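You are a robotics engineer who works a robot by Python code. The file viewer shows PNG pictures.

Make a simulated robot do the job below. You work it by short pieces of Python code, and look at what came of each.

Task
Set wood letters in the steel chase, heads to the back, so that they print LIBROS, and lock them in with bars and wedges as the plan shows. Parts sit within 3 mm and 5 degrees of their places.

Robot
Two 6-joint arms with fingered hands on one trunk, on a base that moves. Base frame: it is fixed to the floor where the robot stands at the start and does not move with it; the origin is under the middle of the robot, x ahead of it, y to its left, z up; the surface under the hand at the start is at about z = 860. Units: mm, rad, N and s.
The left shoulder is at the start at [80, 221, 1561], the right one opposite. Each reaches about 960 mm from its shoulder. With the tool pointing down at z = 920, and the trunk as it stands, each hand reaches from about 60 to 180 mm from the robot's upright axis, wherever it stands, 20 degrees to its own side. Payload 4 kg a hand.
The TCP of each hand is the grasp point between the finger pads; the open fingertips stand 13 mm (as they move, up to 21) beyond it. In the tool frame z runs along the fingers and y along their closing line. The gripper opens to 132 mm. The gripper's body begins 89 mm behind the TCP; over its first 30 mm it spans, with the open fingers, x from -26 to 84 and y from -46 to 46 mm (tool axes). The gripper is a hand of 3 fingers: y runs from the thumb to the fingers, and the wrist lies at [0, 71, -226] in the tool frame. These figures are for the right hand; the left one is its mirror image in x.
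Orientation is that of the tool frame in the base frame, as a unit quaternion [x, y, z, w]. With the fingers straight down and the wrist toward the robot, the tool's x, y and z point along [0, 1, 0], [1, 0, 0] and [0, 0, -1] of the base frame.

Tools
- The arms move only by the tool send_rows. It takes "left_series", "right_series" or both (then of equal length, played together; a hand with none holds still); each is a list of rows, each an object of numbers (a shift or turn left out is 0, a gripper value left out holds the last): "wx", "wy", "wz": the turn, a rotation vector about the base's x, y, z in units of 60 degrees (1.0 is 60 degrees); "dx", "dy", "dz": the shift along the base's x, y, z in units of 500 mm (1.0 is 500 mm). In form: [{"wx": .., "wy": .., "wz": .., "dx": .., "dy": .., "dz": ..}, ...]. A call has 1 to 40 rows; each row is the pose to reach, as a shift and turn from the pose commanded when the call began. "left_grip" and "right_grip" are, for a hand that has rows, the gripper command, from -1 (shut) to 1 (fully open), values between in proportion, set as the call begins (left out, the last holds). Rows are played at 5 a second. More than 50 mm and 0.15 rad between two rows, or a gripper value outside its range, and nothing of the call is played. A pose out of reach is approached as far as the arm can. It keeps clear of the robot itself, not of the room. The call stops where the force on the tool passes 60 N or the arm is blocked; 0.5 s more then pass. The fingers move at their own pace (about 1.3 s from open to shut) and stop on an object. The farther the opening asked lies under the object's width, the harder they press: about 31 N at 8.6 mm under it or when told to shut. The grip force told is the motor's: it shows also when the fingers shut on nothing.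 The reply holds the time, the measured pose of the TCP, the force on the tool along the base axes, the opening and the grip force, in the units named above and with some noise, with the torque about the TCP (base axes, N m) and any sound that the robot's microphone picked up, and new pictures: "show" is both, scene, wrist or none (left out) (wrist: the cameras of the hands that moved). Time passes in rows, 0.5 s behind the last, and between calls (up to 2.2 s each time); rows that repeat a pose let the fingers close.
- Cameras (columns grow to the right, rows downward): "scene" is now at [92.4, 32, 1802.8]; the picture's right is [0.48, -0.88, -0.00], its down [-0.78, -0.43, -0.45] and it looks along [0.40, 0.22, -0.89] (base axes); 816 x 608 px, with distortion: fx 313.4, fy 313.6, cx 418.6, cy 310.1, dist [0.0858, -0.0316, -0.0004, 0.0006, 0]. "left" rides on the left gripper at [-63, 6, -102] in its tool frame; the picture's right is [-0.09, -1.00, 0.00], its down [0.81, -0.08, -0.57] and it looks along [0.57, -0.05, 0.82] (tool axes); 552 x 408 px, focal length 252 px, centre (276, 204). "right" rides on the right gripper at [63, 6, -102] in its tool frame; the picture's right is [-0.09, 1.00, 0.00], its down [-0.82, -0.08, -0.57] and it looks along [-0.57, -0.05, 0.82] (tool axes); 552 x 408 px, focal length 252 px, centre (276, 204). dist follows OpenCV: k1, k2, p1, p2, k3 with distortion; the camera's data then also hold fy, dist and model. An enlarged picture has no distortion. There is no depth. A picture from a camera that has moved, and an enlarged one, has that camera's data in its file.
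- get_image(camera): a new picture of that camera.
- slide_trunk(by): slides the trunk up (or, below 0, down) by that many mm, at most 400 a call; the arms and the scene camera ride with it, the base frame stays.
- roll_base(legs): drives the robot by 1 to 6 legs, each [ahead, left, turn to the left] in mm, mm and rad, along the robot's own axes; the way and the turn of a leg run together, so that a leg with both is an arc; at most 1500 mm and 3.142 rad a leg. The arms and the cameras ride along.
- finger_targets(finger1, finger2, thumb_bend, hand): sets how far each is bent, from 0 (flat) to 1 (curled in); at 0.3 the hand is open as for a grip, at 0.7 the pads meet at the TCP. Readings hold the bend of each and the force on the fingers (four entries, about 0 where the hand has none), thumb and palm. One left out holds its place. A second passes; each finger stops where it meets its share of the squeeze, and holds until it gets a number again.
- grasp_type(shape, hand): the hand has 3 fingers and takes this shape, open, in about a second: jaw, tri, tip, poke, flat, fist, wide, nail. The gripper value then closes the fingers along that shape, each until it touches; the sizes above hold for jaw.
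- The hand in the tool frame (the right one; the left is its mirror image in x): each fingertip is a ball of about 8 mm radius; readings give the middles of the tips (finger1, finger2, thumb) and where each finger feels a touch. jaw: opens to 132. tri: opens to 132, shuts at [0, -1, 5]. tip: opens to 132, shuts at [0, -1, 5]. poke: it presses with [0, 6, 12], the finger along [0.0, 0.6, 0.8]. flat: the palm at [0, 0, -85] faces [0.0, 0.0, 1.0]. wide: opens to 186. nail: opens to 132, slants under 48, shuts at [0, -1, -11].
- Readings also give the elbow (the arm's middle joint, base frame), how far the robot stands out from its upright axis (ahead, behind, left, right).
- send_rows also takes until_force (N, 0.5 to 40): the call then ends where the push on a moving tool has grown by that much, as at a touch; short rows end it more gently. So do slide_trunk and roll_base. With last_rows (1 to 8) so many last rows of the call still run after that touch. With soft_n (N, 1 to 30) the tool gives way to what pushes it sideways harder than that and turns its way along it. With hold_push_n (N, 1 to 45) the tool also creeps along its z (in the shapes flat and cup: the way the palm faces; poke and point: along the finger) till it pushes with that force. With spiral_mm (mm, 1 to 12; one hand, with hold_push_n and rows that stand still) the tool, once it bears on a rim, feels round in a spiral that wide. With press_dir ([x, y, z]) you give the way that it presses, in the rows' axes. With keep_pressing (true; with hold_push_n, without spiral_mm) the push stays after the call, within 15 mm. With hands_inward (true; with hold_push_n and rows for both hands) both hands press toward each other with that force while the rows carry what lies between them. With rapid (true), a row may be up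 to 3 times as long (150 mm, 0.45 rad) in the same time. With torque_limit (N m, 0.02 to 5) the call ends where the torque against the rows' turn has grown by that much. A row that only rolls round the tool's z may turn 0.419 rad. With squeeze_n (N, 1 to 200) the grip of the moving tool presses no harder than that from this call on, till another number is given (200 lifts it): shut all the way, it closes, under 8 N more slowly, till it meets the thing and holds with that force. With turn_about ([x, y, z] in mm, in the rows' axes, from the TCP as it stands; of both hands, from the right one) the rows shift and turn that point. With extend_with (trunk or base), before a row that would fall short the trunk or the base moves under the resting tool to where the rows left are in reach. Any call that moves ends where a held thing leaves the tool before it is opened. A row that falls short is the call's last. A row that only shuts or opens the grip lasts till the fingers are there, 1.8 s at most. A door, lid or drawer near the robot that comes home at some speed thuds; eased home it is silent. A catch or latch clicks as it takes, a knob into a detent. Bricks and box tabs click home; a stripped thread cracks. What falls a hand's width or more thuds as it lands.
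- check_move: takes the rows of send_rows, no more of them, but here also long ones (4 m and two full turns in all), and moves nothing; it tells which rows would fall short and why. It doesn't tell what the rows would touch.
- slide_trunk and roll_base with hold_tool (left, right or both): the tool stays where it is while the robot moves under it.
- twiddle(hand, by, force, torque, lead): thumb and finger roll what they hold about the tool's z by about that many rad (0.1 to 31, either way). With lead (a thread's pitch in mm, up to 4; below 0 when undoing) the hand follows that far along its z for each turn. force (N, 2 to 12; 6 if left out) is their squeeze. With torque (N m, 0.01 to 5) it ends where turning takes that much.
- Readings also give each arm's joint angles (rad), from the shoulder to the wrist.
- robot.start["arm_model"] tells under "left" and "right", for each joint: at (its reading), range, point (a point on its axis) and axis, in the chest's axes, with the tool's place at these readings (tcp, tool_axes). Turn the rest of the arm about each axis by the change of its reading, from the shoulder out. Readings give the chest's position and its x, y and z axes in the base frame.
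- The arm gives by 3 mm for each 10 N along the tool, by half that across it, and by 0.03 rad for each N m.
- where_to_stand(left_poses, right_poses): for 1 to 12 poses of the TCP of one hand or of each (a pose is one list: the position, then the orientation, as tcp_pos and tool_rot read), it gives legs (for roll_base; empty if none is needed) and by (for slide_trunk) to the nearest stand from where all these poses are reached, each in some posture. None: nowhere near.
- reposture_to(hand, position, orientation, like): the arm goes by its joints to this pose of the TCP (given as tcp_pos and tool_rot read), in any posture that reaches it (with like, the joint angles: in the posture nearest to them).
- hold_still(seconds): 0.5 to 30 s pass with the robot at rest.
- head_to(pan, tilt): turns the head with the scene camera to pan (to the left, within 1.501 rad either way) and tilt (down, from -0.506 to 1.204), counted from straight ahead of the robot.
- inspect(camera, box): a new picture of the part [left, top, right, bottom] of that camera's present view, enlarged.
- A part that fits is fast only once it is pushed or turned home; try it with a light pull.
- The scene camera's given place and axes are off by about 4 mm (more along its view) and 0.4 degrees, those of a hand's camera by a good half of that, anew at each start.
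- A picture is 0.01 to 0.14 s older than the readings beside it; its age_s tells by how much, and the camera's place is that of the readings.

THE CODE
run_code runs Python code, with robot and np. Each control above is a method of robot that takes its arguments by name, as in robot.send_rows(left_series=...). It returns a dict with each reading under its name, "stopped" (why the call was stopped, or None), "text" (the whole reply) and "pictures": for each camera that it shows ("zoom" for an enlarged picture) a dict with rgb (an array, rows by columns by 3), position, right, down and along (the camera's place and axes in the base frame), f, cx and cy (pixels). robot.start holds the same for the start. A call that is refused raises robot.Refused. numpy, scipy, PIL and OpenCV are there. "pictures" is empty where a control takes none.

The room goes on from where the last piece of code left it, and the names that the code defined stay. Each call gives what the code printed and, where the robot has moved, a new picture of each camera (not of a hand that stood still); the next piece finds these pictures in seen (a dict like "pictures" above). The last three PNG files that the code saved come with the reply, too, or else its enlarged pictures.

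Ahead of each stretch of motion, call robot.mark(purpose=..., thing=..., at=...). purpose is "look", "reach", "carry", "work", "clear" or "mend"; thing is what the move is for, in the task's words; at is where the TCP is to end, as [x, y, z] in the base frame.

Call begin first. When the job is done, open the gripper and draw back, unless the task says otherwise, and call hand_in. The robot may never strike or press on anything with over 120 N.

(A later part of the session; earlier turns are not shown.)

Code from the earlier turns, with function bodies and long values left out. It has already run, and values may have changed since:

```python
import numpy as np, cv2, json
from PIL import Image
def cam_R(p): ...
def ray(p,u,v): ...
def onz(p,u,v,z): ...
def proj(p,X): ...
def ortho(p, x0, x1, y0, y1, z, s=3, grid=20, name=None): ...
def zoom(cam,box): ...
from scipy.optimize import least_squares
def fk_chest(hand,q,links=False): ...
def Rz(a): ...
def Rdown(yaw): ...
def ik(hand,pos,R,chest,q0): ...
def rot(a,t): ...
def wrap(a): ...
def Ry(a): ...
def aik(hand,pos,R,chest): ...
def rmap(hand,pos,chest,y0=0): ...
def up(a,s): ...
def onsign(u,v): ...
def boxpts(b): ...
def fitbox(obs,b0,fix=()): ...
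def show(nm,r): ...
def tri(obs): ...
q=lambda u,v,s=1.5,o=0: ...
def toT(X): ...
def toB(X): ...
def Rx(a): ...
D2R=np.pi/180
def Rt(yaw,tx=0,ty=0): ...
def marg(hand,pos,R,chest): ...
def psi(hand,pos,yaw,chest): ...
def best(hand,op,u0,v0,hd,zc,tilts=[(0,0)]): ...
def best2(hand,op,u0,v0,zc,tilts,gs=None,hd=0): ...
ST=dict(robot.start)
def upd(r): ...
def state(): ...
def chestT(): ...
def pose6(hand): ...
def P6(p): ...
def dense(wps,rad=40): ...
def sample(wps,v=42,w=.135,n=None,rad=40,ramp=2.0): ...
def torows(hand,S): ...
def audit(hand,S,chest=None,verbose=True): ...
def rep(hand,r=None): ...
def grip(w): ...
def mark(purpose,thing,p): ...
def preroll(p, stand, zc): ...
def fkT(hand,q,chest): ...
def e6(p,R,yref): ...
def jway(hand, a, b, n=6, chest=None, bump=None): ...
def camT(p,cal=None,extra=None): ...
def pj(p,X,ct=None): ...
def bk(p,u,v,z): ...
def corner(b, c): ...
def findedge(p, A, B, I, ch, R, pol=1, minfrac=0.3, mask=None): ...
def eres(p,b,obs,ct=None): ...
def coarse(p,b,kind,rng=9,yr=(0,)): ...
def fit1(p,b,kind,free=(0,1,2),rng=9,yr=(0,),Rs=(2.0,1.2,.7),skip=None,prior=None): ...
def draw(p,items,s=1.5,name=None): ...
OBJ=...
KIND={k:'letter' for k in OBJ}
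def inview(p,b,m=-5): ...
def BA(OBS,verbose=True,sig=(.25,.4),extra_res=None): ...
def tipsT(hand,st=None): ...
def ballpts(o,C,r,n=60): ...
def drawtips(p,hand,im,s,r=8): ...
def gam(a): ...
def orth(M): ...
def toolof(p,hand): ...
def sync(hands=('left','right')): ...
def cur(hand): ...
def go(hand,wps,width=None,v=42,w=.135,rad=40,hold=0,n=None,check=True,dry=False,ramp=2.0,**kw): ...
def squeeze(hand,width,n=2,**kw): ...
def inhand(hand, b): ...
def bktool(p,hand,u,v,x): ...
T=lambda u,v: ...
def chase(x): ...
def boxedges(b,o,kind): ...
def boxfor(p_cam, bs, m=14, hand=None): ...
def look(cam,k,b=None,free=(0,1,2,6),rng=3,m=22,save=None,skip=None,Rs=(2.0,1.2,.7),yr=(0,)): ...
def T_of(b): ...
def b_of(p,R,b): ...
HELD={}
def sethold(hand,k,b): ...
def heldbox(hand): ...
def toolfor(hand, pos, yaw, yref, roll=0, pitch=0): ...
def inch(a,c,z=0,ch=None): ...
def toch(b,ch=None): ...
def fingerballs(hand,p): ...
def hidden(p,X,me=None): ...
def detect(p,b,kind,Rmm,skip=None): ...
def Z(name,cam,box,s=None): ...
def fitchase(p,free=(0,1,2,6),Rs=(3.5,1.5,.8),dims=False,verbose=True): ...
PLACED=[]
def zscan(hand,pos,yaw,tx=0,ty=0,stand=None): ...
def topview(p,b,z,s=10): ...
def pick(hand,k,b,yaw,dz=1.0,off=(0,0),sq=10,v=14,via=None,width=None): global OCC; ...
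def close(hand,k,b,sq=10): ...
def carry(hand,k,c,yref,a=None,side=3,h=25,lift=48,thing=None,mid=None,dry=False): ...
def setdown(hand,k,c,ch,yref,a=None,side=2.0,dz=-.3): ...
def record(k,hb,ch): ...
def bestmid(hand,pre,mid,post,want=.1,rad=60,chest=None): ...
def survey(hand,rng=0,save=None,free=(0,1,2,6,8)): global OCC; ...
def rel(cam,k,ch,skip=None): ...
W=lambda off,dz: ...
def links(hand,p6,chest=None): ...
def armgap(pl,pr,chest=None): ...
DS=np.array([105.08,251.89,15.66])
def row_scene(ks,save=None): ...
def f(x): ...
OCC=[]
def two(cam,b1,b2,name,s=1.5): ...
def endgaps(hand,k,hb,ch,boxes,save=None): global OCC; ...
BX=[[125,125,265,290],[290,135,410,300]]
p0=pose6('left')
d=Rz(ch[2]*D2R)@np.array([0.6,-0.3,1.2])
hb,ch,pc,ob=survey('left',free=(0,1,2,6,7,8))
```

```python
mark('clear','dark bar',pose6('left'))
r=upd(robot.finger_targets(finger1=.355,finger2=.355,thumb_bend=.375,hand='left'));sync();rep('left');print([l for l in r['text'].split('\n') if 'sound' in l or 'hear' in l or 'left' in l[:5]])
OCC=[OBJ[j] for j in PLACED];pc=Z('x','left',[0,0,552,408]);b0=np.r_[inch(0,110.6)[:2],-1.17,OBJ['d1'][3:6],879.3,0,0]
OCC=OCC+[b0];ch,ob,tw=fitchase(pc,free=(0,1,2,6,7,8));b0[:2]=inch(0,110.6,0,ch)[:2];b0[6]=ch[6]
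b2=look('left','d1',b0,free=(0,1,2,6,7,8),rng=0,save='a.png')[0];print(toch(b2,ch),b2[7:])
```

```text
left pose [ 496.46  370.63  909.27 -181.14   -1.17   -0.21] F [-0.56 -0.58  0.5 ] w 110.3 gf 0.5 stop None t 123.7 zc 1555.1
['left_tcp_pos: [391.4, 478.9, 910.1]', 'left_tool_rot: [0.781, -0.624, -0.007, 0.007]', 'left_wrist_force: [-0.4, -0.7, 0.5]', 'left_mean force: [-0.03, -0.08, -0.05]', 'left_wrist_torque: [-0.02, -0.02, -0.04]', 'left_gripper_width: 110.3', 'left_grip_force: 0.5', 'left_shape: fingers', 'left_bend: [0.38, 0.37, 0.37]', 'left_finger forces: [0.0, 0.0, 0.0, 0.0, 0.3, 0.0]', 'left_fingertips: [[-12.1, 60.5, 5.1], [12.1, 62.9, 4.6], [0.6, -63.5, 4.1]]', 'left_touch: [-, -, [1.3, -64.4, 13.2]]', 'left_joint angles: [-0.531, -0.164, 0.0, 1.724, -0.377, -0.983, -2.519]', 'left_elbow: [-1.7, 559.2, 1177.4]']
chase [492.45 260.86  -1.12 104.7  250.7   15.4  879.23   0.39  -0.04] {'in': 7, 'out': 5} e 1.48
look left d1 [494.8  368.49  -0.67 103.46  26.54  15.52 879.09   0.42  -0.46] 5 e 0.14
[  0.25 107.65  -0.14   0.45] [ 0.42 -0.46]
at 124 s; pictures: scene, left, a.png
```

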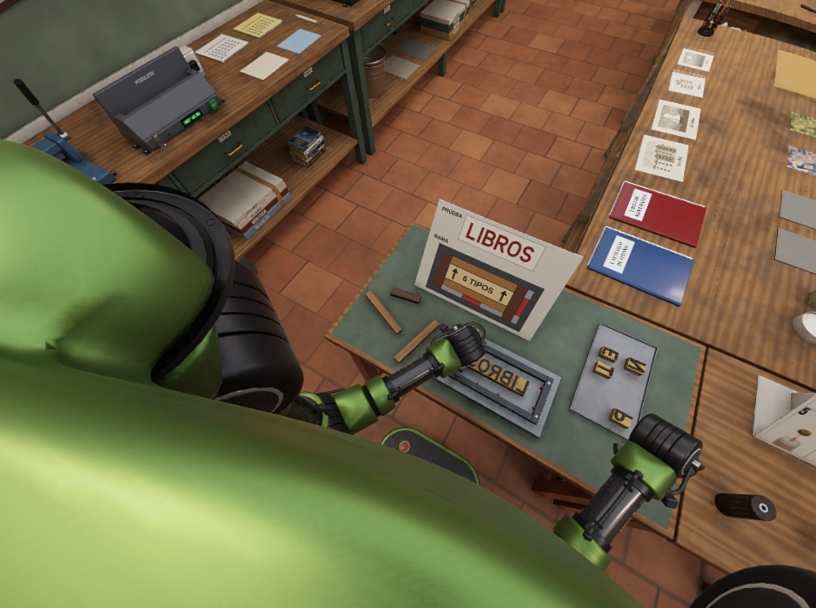

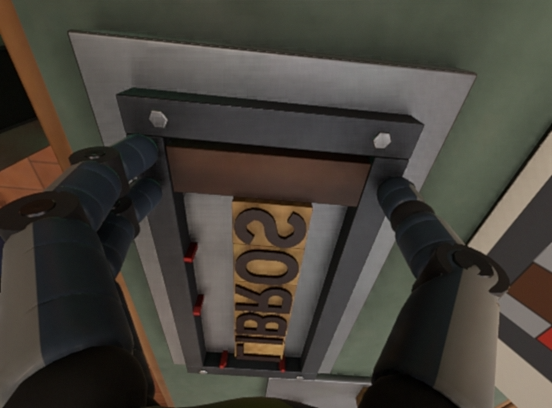

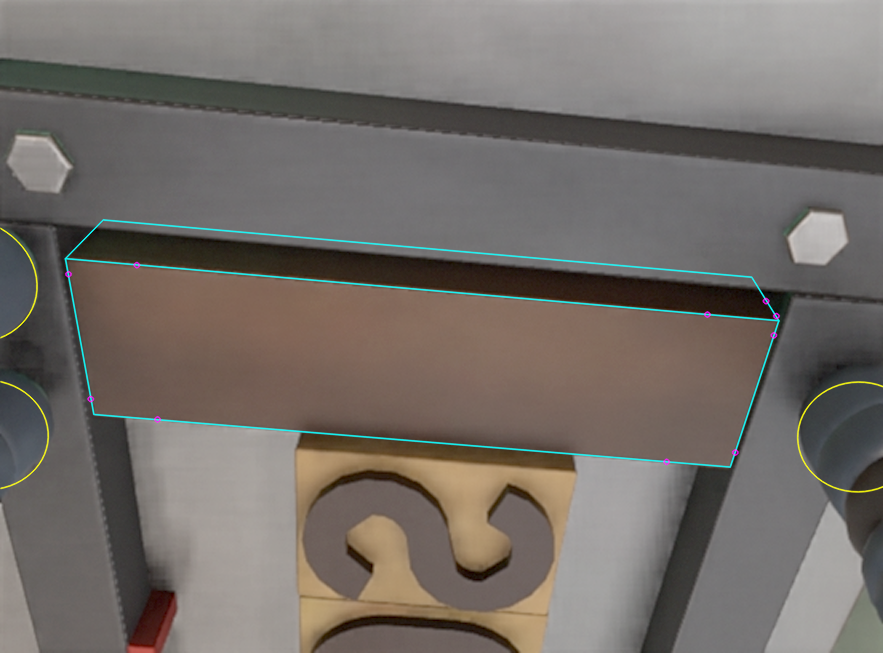

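```python
OBJ['d1']=np.r_[inch(0.2,107.65)[:2],-0.8,OBJ['d1'][3:6],OBJ['in'][6]];PLACED.append('d1')
cp,cR=chestT();print(cp,ST['trunk travel left (down, up)'])
print(' '*26,' '.join('%5d'%z for z in range(1400,1590,20)))
b=OBJ['l1'];e1=Rz(b[2]*D2R)[:,0];b2=OBJ['l2'];e2=Rz(b2[2]*D2R)[:,0]
for nm,pos,yaw,tx,ty in [('l1 near -24',np.r_[b[:2],876]-e1*68,-23.9,0,0),('l1 near tx-8',np.r_[b[:2],876]-e1*68,-23.9,-8,0),('l1 near tx-8 ty7',np.r_[b[:2],876]-e1*68,-23.9,-8,7),('l1 far -24',np.r_[b[:2],876]+e1*68,-23.9,0,0),('l1 far tx-6',np.r_[b[:2],876]+e1*68,-23.9,-6,0),('l1 far 156',np.r_[b[:2],876]+e1*68,156.1,0,0),
  ('l2 far 73',np.r_[b2[:2],876]+e2*68,73.2,0,0),('l2 near -107',np.r_[b2[:2],876]-e2*61,-106.8,0,0),('back yaw0 right ty7',inch(40,-66,36),-1.2,0,7),('back yaw0 right ty-7',inch(40,-66,36),-1.2,0,-7),('back 180 left',inch(40,72,36),-181.2,-8,-7),('front 180 left',inch(-30,62,36),-181.2,0,-7)]:
    print('%-26s'%nm,zscan('left',pos,yaw,tx,ty))
print(Rt(-181.2,0,-7)[:,0],Rt(-1.2,0,-7)[:,0])
```

```text
[  75.6   310.23 1555.1 ] [-807.0, 33.0]
                            1400  1420  1440  1460  1480  1500  1520  1540  1560  1580
l1 near -24                -0.44 -0.39 -0.34 -0.28 -0.23 -0.18 -0.12 -0.07 -0.01  0.05
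l1 near tx-8               -0.35 -0.30 -0.25 -0.19 -0.14 -0.08 -0.03  0.03  0.09  0.14
l1 near tx-8 ty7           -0.31 -0.26 -0.21 -0.16 -0.10 -0.05  0.00  0.06  0.11  0.17
l1 far -24                 -0.25 -0.20 -0.15 -0.11 -0.05 -0.00  0.06  0.12  0.18  0.25
l1 far tx-6                -0.21 -0.16 -0.11 -0.06 -0.01  0.05  0.10  0.16  0.22  0.29
l1 far 156                  0.52  0.57  0.61  0.66  0.71  0.76  0.80  0.85  0.90  0.85
l2 far 73                  -0.04 -0.00  0.04  0.09  0.13  0.18  0.23  0.27  0.32  0.38
l2 near -107                0.24  0.28  0.33  0.37  0.42  0.46  0.50  0.55  0.59  0.63
back yaw0 right ty7        -0.35 -0.30 -0.24 -0.19 -0.13 -0.06  0.01  0.10  0.12 -0.99
back yaw0 right ty-7       -0.29 -0.25 -0.20 -0.15 -0.10 -0.05  0.01  0.07  0.15  0.23
back 180 left               0.28  0.30  0.32  0.35  0.37  0.39  0.41  0.44  0.46  0.49
front 180 left              0.45  0.48  0.51  0.54  0.57  0.60  0.64  0.67  0.70  0.74
[-0.02 -0.99 -0.12] [ 0.02  0.99 -0.12]
at 124 s; pictures: none, as the robot has not moved
```

```python
b=OBJ['l1'];c=np.r_[b[:2],0]+e1*70;tg=np.array([c[0],c[1],912,b[2]-90,0,0]);p0=pose6('left')
pre=[p0+[0,0,28,0,0,0]];post=[tg+[0,0,8,0,-4,0],tg]
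mark('reach','light bar',(c[0],c[1],876))
S=go('left',pre+[(525,560,932,-100,0,4)]+post,dry=True,rad=24,ramp=3)
if audit('left',S,verbose=False)[0].min()>.03:
    go('left',pre+[(525,560,932,-100,0,4)]+post,rad=24,ramp=3,hold=1)
    OCC=[OBJ['d2'],OBJ['l2']];b,obs,e,p=look('left','l1',m=30,save='a.png');print(inhand('left',b))
    out=row_scene(['d1']+list('SORBIL'),'b.png')
```

```text
left 25 rows; margins [0.47 0.47 0.55 0.66 0.75 0.77 0.77 0.73 0.69 0.64 0.59 0.54 0.49 0.44 0.38 0.33 0.28 0.24 0.19 0.15 0.12 0.09 0.07 0.06 0.06] 
  max dq [0.05 0.04 0.   0.08 0.05 0.05 0.1 ] q end [ 0.36  0.33  0.    1.13 -0.51 -1.95 -0.85]
min margin 0.06 every row is in reach
min margin 0.06 every row is in reach
left pose [546.63 732.44 912.51 -24.18  -0.03   0.1 ] F [-0.02 -0.51 -0.4 ] w 110.4 gf 0.0 stop None t 129.6 zc 1554.0
look left l1 [517.42 665.99  66.09 182.01  22.14  15.52 861.08] 3 e 0.09
(array([-72.65,   0.55,  35.78]), array([ 1., -0.,  0.]), array([ 0.,  0., -1.]))
chase [491.93 260.28  -1.2  105.08 251.89  15.66 879.     0.     0.  ] {'in': 5, 'out': 5} e 0.36
  d1 [  0.23 108.04   0.22] 3 e 0.37
  S [ 3.96 78.33  0.1 ] 4 e 0.39
  O [ 4.42 44.7   0.07] 3 e 0.34
  R [4.4  9.5  0.05] 3 e 0.49
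  B [  4.59 -24.7   -0.12] 3 e 0.52
  I [  4.18 -49.8    0.05] 3 e 0.26
  L [  5.19 -73.01  -0.32] 5 e 0.37
at 130 s; pictures: scene, left, a.png, b.png
```

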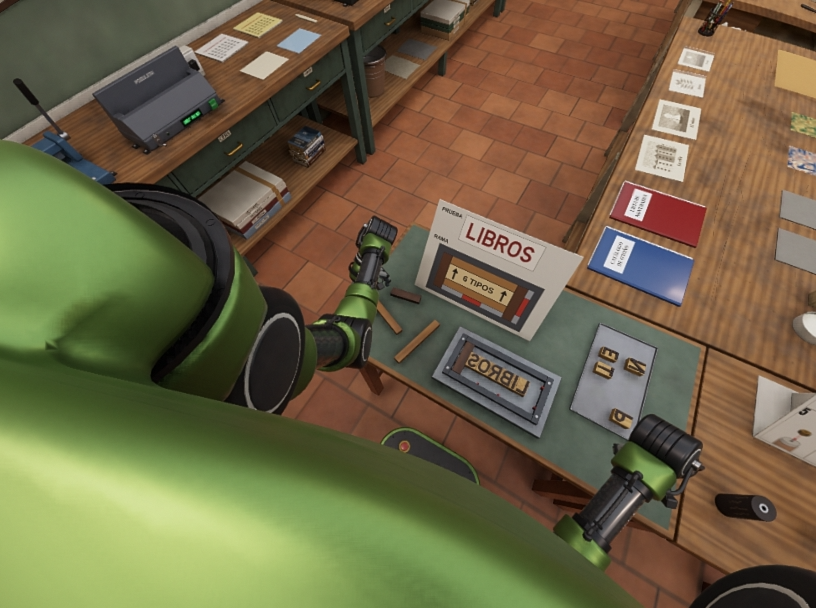

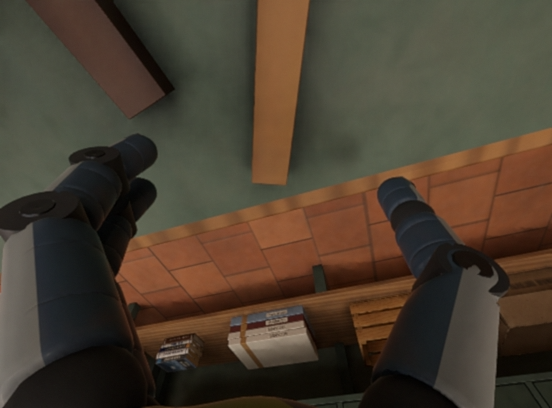

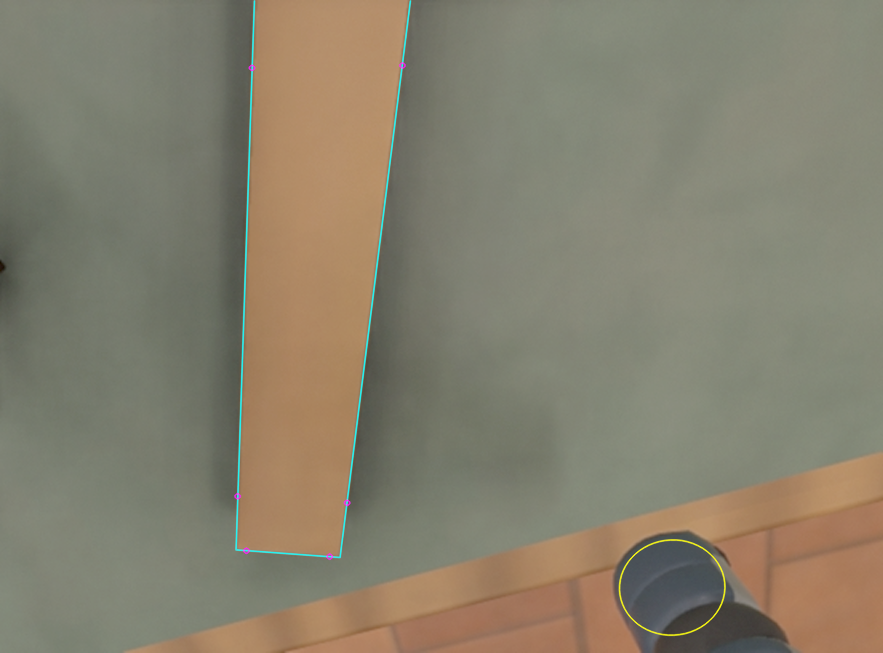

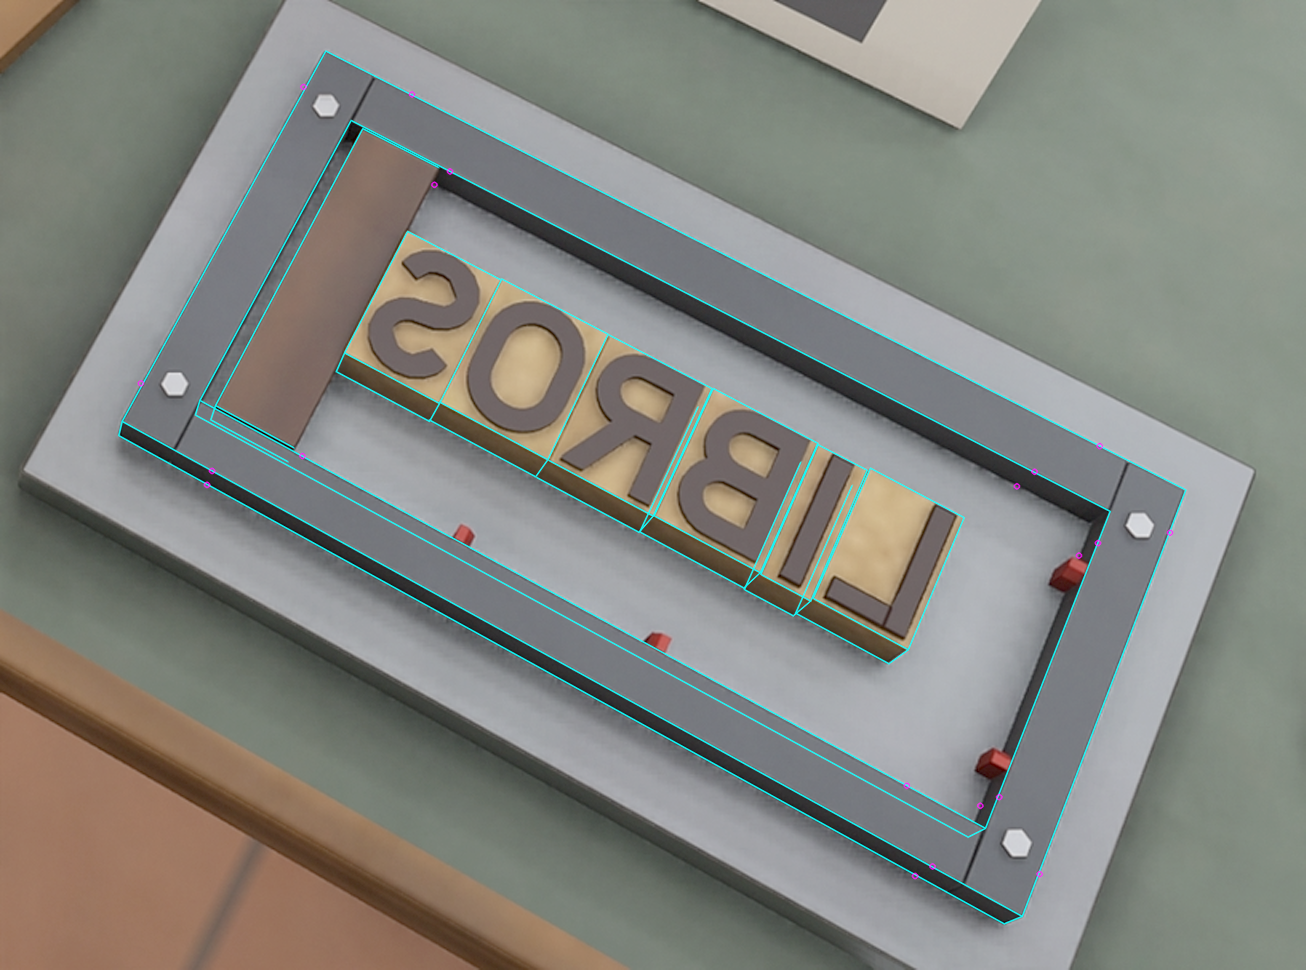

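```python
b0=np.array(OBJ['l1']);b0[6]=859.6
b,obs,e,p=look('left','l1',b0,free=(0,1,2,4),rng=3,m=30);print(inhand('left',b))
yaw=b[2]-90;e1=Rz(b[2]*D2R)[:,0];c=corner(b,(0,0,1))[0]+e1*70+[0,0,.6]-Rt(yaw)[:,1]*(-.5)
mark('reach','light bar',c)
go('left',[(c[0],c[1],c[2]+20,yaw,0,0),(*c,yaw,0,0)],v=7,rad=12,width=33,squeeze_n=16)
print(ST['left_shape'],ST['left_fingertips'],ST['left_finger forces'])
b,obs,e,p=look('left','l1',b,free=(0,1,2,6),rng=0,m=30,save='a.png');print(inhand('left',b))
```

```text
look left l1 [517.75 666.82  66.1  182.01  22.44  15.52 859.6 ] 3 e 0.03
(array([-71.76,   0.52,  37.26]), array([ 1., -0.,  0.]), array([ 0.,  0., -1.]))
min margin 0.05 every row is in reach
left pose [545.93 729.43 874.02 -23.69   0.01   0.02] F [-0.07  0.12  1.3 ] w 33.6 gf 0.2 stop None t 131.7 zc 1554.0
jaw [[-12.2, 24.9, 5.1], [12.3, 24.9, 4.4], [0.0, -25.2, 4.5]] [0.0, 0.0, 0.0, 0.0, 0.0, 0.0]
look left l1 [516.83 665.95  66.1  182.01  22.44  15.52 858.12] 3 e 0.05
(array([-69.83,  -1.14,   0.37]), array([1., 0., 0.]), array([ 0., -0., -1.]))
at 132 s; pictures: scene, left, a.png
```

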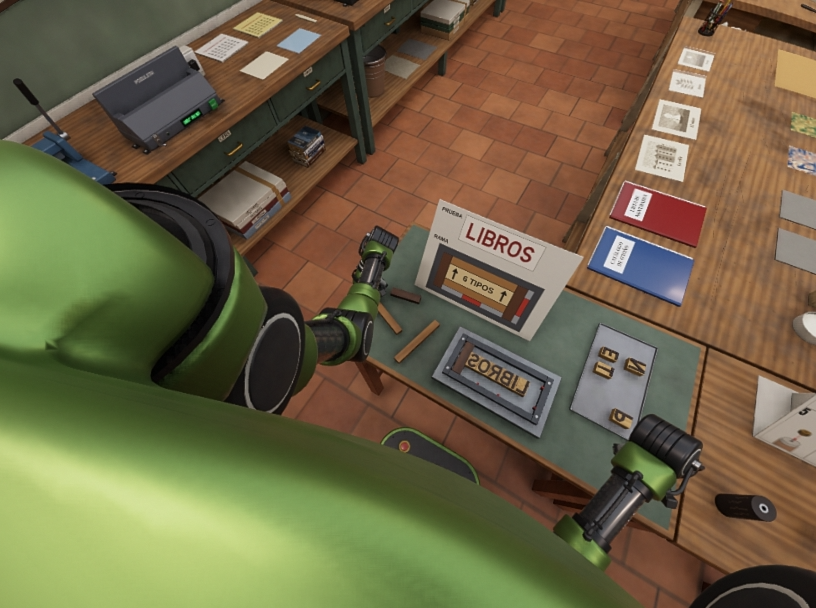

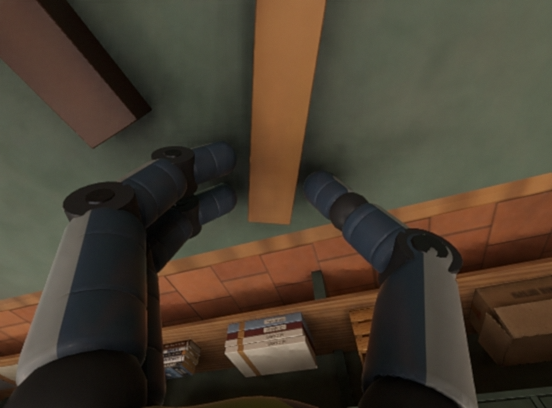

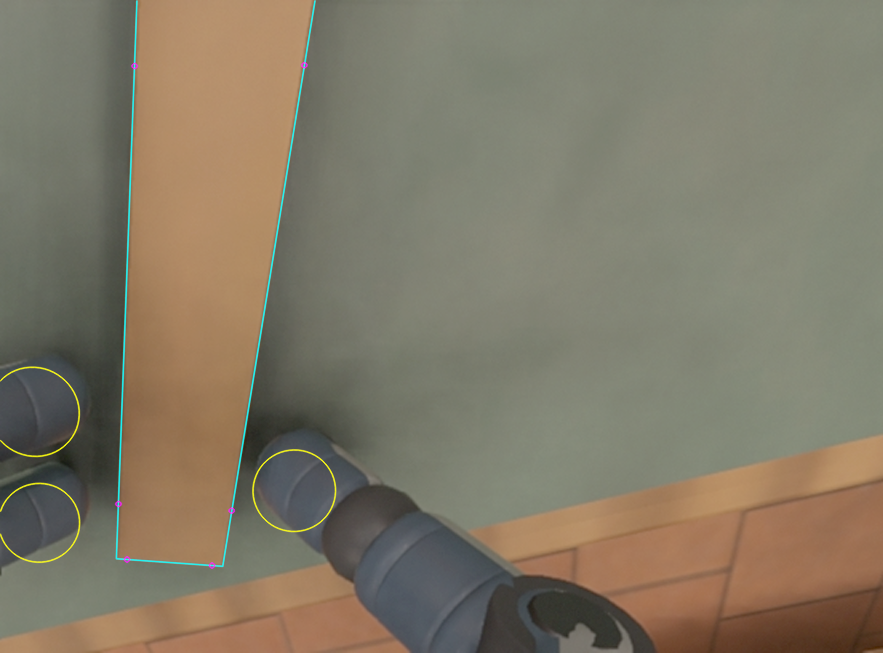

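```python
OBJ['l1'][4]=22.4;OBJ['l2'][4]=22.4;b[4]=22.4
b=close('left','l1',b,sq=18)
mark('carry','light bar',pose6('left')+[0,0,22,0,0,0])
go('left',[pose6('left')+[0,0,22,0,0,0]],v=9,hold=1);print(ST['left_touch'],ST['left_fingertips'],ST['left_finger forces'])
hb=heldbox('left');hb,obs,e,p=look('left','l1',hb,free=(0,1,2,6,8),rng=0,m=30,save='a.png');print(inhand('left',hb))
hs=look('scene','l1',hb,free=(0,1,2,6,8),rng=0,save='b.png')[0]
```

```text
left pose [545.99 729.48 873.96 -23.7   -0.01   0.06] F [-0.44  0.32  0.4 ] w 19.4 gf 18.1 stop None t 133.3 zc 1554.0
  tips [[-12.7, 16.0, 4.4], [12.4, 18.0, 5.1], [0.1, -17.1, 2.8]] forces [8.9, 8.5, 0.1, 0.1, 17.3, 0.0]
  touch [[-10.9, 12.3, 5.1], [12.5, 11.5, 5.7], [0.7, -9.8, 3.1]]
look left l1 [517.68 665.31  65.72 182.01  22.4   15.52 858.57   1.76  -0.36] 3 e 0.15
  held (array([-70.25,   0.35,  -0.19]), array([ 1.  ,  0.01, -0.01]), array([-0.01,  0.03, -1.  ]))
left pose [546.23 731.12 897.49 -23.71  -0.01   0.09] F [-0.1   0.02  0.  ] w 19.3 gf 18.1 stop None t 134.7 zc 1554.0
[[-11.6, 12.2, 4.8], [12.1, 11.5, 4.7], [-0.4, -9.5, 2.7]] [[-12.7, 16.0, 4.4], [12.4, 18.0, 5.1], [0.1, -17.1, 2.8]] [8.8, 8.8, 0.0, 0.0, 17.6, 0.0]
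look left l1 [517.91 666.96  65.71 182.01  22.4   15.52 882.06   1.76  -0.39] 0 e 9.00
(array([-70.25,   0.35,  -0.19]), array([ 1.  ,  0.01, -0.01]), array([-0.01,  0.03, -1.  ]))
look scene l1 [518.45 667.54  65.86 182.01  22.4   15.52 881.66   1.76  -1.4 ] 6 e 0.44
at 135 s; pictures: scene, left, a.png, b.png
```

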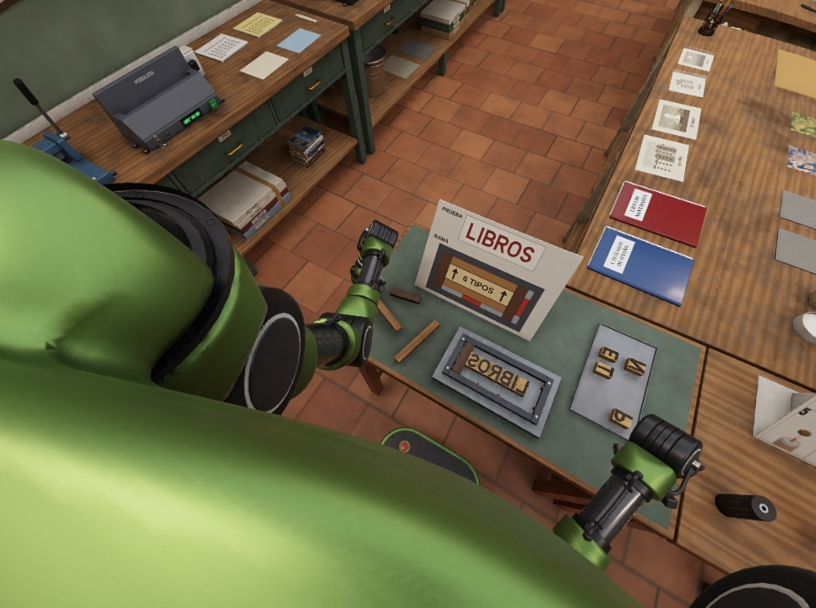

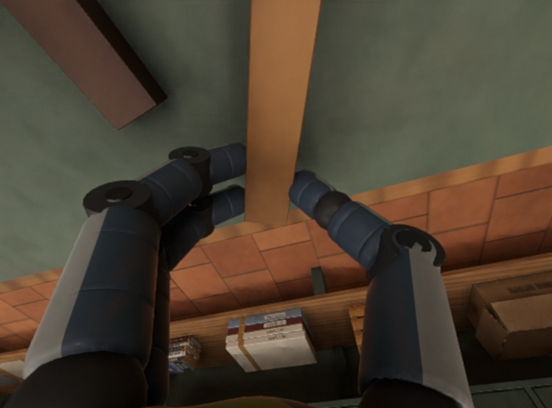

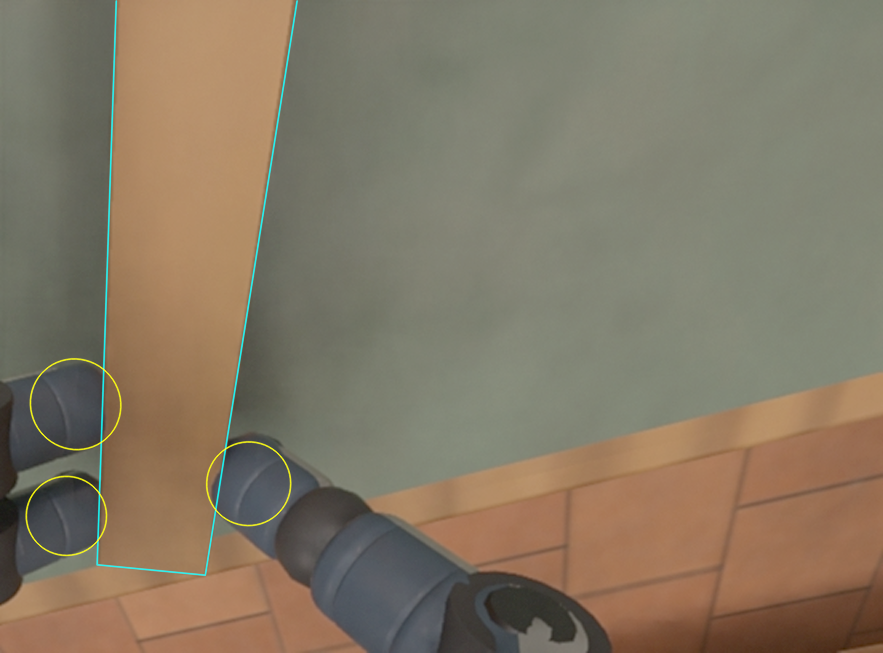

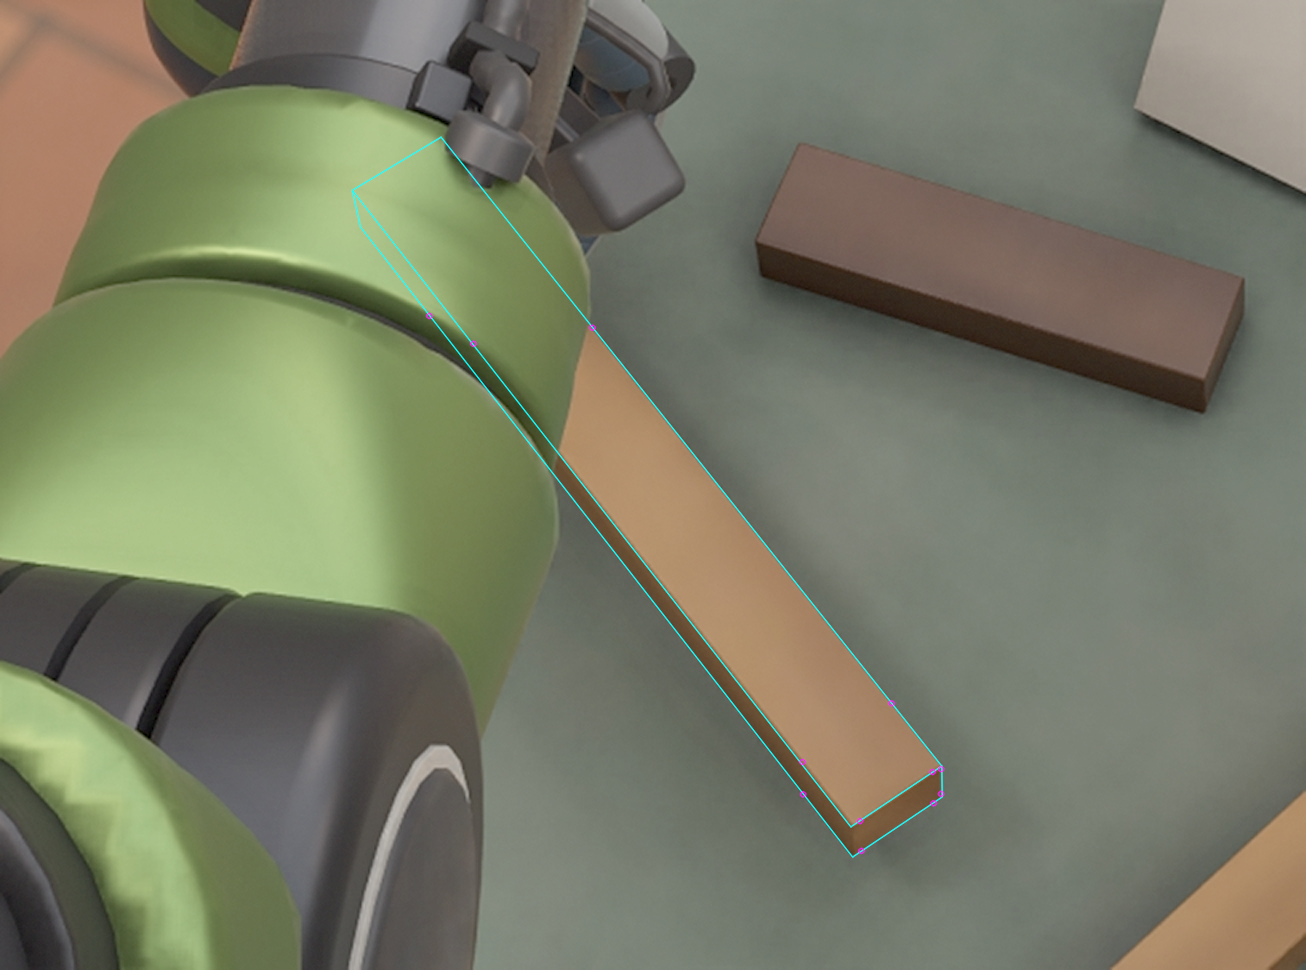

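```python
hb[7]=1.0;hb[8]=-.8;sethold('left','l1',hb)
def barpose(a,clow,zlow,th,ch=None,sgn=-1):
    # low bottom edge at chase (a,clow,zlow); bar rises by th towards c*sgn
    return inch(a,clow+sgn*91.05*np.cos(th*D2R),zlow+91.05*np.sin(th*D2R),ch)
TH_=7.5
tg=toolfor('left',barpose(39.9,90.5,27,TH_),OBJ['in'][2]-90,-181,pitch=-TH_);print(tg)
p0=pose6('left');wp=[p0+[0,-8,24,-6,-4,0],(545,470,952,-100,0,0),tg+[0,12,6,5,0,0],tg]
S=go('left',wp,dry=True,rad=40,ramp=3,w=.11,v=36)
k,t,Rr,b_=HELD['left'];low=[(s[:3]+Rt(*s[3:])@(t+Rr@np.array([-91,0,0.]))) for s in S];print(np.array(low)[::2])
print(min(armgap(s,pose6('right'))[0] for s in S[-6:]))
```

```text
[ 531.68  192.16  941.38 -180.72   -1.07    6.78]
left 29 rows; margins [0.09 0.08 0.08 0.09 0.1  0.11 0.12 0.14 0.15 0.17 0.19 0.21 0.23 0.26 0.3  0.34 0.38 0.43 0.48 0.53 0.58 0.63 0.69 0.74 0.8  0.85 0.84 0.8  0.78] 
  max dq [0.06 0.04 0.   0.09 0.04 0.06 0.07] q end [-0.78  0.16  0.    1.45 -0.44 -1.06 -2.22]
min margin 0.08 every row is in reach
[[478.47 583.82 884.16]
 [460.72 576.69 903.3 ]
 [433.64 555.59 911.08]
 [411.52 538.24 916.4 ]
 [395.48 524.93 921.72]
 [386.24 514.27 927.04]
 [384.17 504.8  932.11]
 [388.67 495.26 933.33]
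 [399.33 484.09 930.22]
 [416.16 469.51 926.44]
 [438.4  450.22 922.67]
 [464.9  425.18 918.9 ]
 [494.34 393.65 915.14]
 [522.97 360.39 910.37]
 [534.05 350.22 906.01]]
226
at 135 s; pictures: scene
```

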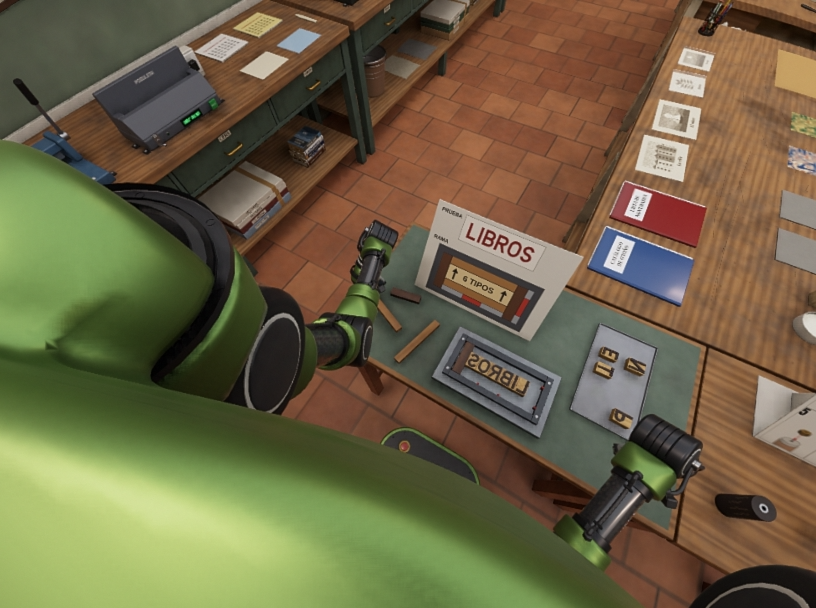

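```python
mark('carry','light bar',tg-[0,0,27,0,0,0])
go('left',wp,rad=40,ramp=3,w=.11,v=36,hold=1)
hb,ch,pc,ob=survey('left',save='a.png',free=(0,1,2,6,8))
def ends(hb,ch):
    X=(corner(hb,[(-1,0,0),(1,0,0)])-[ch[0],ch[1],ch[6]])@Rz(ch[2]*D2R);print('  ends (a,c,z)',X[0],X[1]);return X
ends(hb,ch)
def scenebar(hand,save=None):
    global OCC
    k=HELD[hand][0];hb=heldbox(hand);keep=OBJ['in'][3:6].copy();OBJ['in'][3:6]=DS
    OCC=[OBJ[j] for j in PLACED if j!=k]+[hb];p=Z('xs','scene',boxfor('scene',[OBJ['out']],4));cs,ob,tw=fitchase(p,free=(0,1,2),Rs=(2,1,.7));OBJ['in'][3:6]=keep
    OCC=[];hs,obs,e=fit1(p,hb,KIND[k],free=(0,1,2),rng=0,Rs=(2,1,.7));print('scene',len(obs),'e %.2f'%e);ends(hs,cs)
    if save: Image.fromarray(gam(draw(p,[(tw['in'],ob['in']),(hs,obs)],1.6))).save(save)
    return hs,cs
scenebar('left','b.png');
```

```text
left pose [ 531.98  190.66  939.81 -180.81   -1.13    6.56] F [ 0.53 -0.34 -0.8 ] w 19.0 gf 17.7 stop None t 141.5 zc 1554.3
look left l1 [532.99 257.68 -91.19 182.01  22.4   15.52 914.97  -0.06  -7.71] 3 e 0.15
  (kept earlier hold)
chase [492.41 260.6   -1.22 104.7  250.7   15.4  878.61   0.03   0.13] {'in': 2, 'out': 2} e 0.35
in chase [40.24 -1.13 37.96 89.97] tilt [-0.06 -7.28] in hand [-70.36   0.14  -0.19]
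  ends (a,c,z) [40.29 89.14 26.42] [ 40.19 -91.4   49.5 ]
chase [492.01 260.21  -1.19 105.08 251.89  15.66 879.     0.     0.  ] {'in': 3, 'out': 5} e 0.42
scene 6 e 0.69
  ends (a,c,z) [39.99 88.5  26.03] [ 41.05 -92.04  49.11]
at 142 s; pictures: scene, left, a.png, b.png
```

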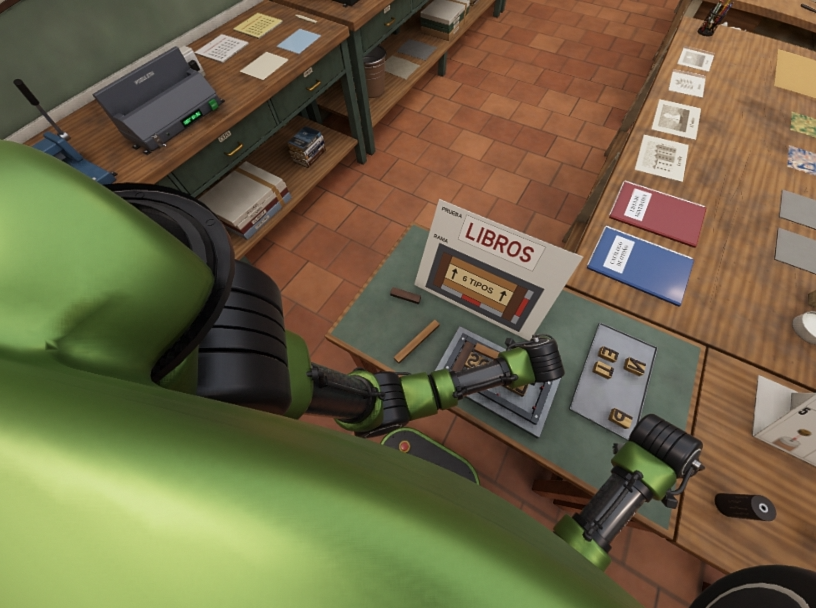

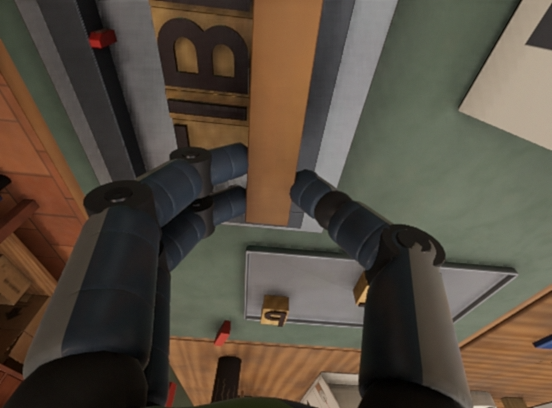

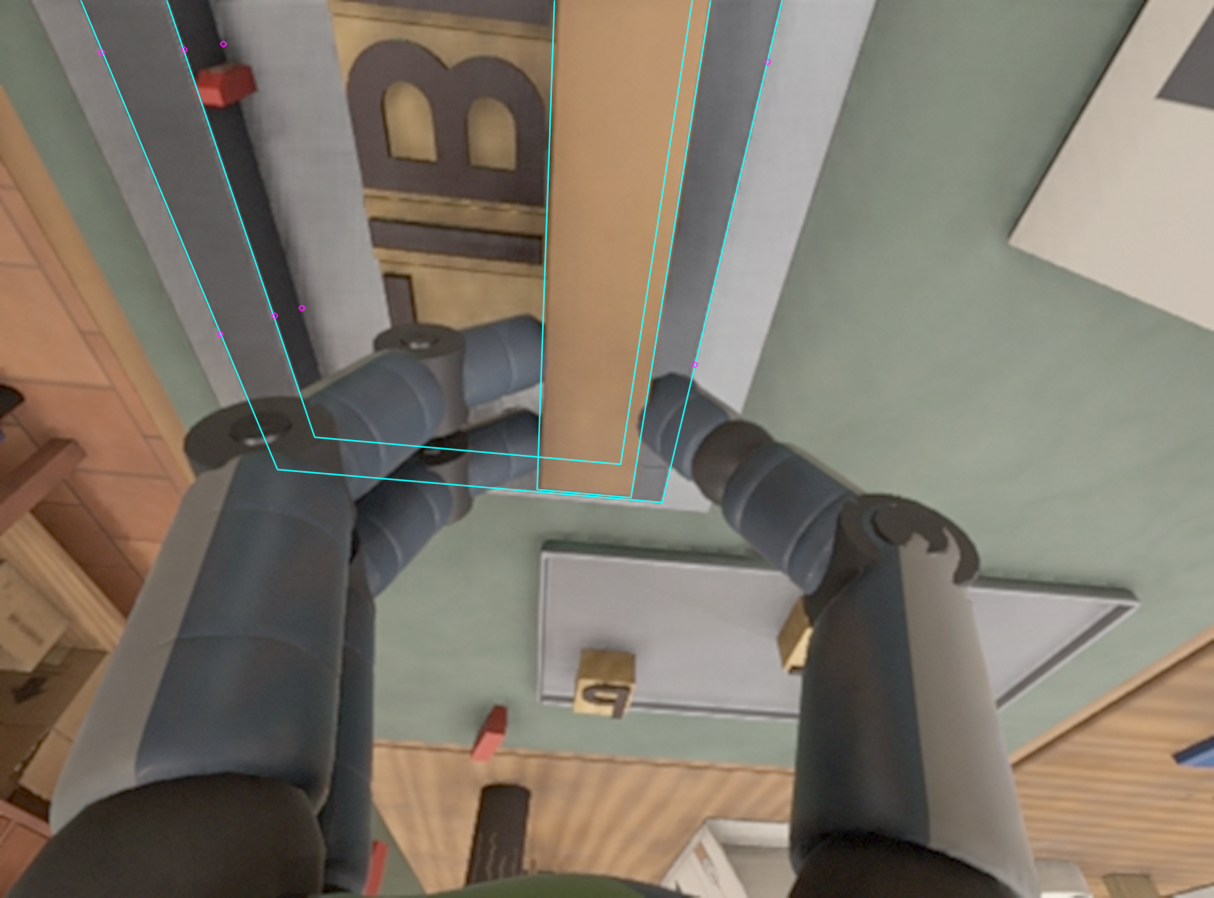

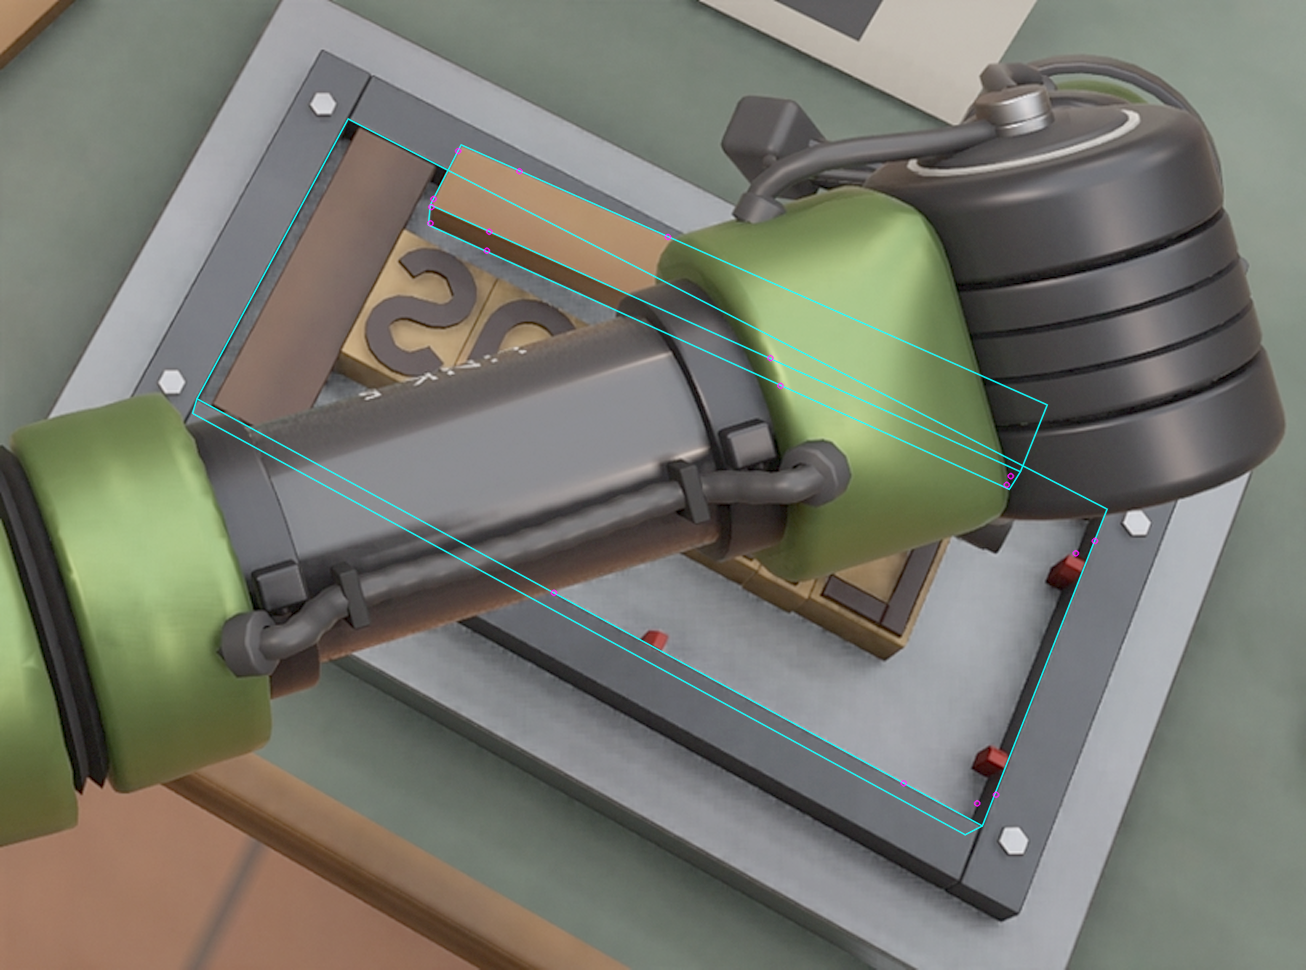

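```python
TH_=8.8
w1_=toolfor('left',barpose(39.6,90.3,10,TH_-.5,ch),ch[2]-90,-181,pitch=-TH_+.5)
w2_=toolfor('left',barpose(39.6,90.8,2,TH_,ch),ch[2]-90,-181,pitch=-TH_)
tg=toolfor('left',barpose(39.6,93.6,.2,TH_,ch),ch[2]-90,-181,pitch=-TH_)
go('left',[w1_,w2_,tg],v=5,rad=3,hold=2);print(toT(ST['left_mean force']),ST['left_finger forces'],ST['left_touch'])
hb,ch,pc,ob=survey('left',save='a.png',free=(0,1,2,6,8));ends(hb,ch)
hs,cs=scenebar('left')
Z('b','scene',boxfor('scene',[np.r_[inch(35,85)[:2],-1.2,45,70,20,879]],2),1.5);
```

```text
left pose [ 532.56  197.47  919.59 -180.8    -0.94    8.05] F [-1.09  0.58  0.3 ] w 19.0 gf 18.1 stop None t 143.4 zc 1554.3
[-0.28  0.03 -0.44] [8.8, 8.1, 0.0, 0.0, 16.7, 0.0] [[-10.6, 10.2, 4.4], [12.3, 11.6, 5.3], [-0.9, -11.0, 4.4]]
look left l1 [533.4  263.98 -90.89 182.01  22.4   15.52 893.95   0.15  -8.44] 3 e 0.18
  (kept earlier hold)
chase [492.61 261.15  -1.28 104.7  250.7   15.4  880.61   0.03   0.14] {'in': 3, 'out': 3} e 0.32
in chase [ 40.52   4.54  13.98 -89.97] tilt [ 0.15 -8.77] in hand [-70.36   0.14  -0.19]
  ends (a,c,z) [40.47 94.48  0.11] [ 40.57 -85.41  27.86]
chase [492.15 260.25  -1.2  105.08 251.89  15.66 879.     0.     0.  ] {'in': 3, 'out': 5} e 0.41
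scene 3 e 0.46
  ends (a,c,z) [40.8  93.92  1.73] [ 38.4  -85.95  29.47]
at 143 s; pictures: scene, left, a.png, b.png
```

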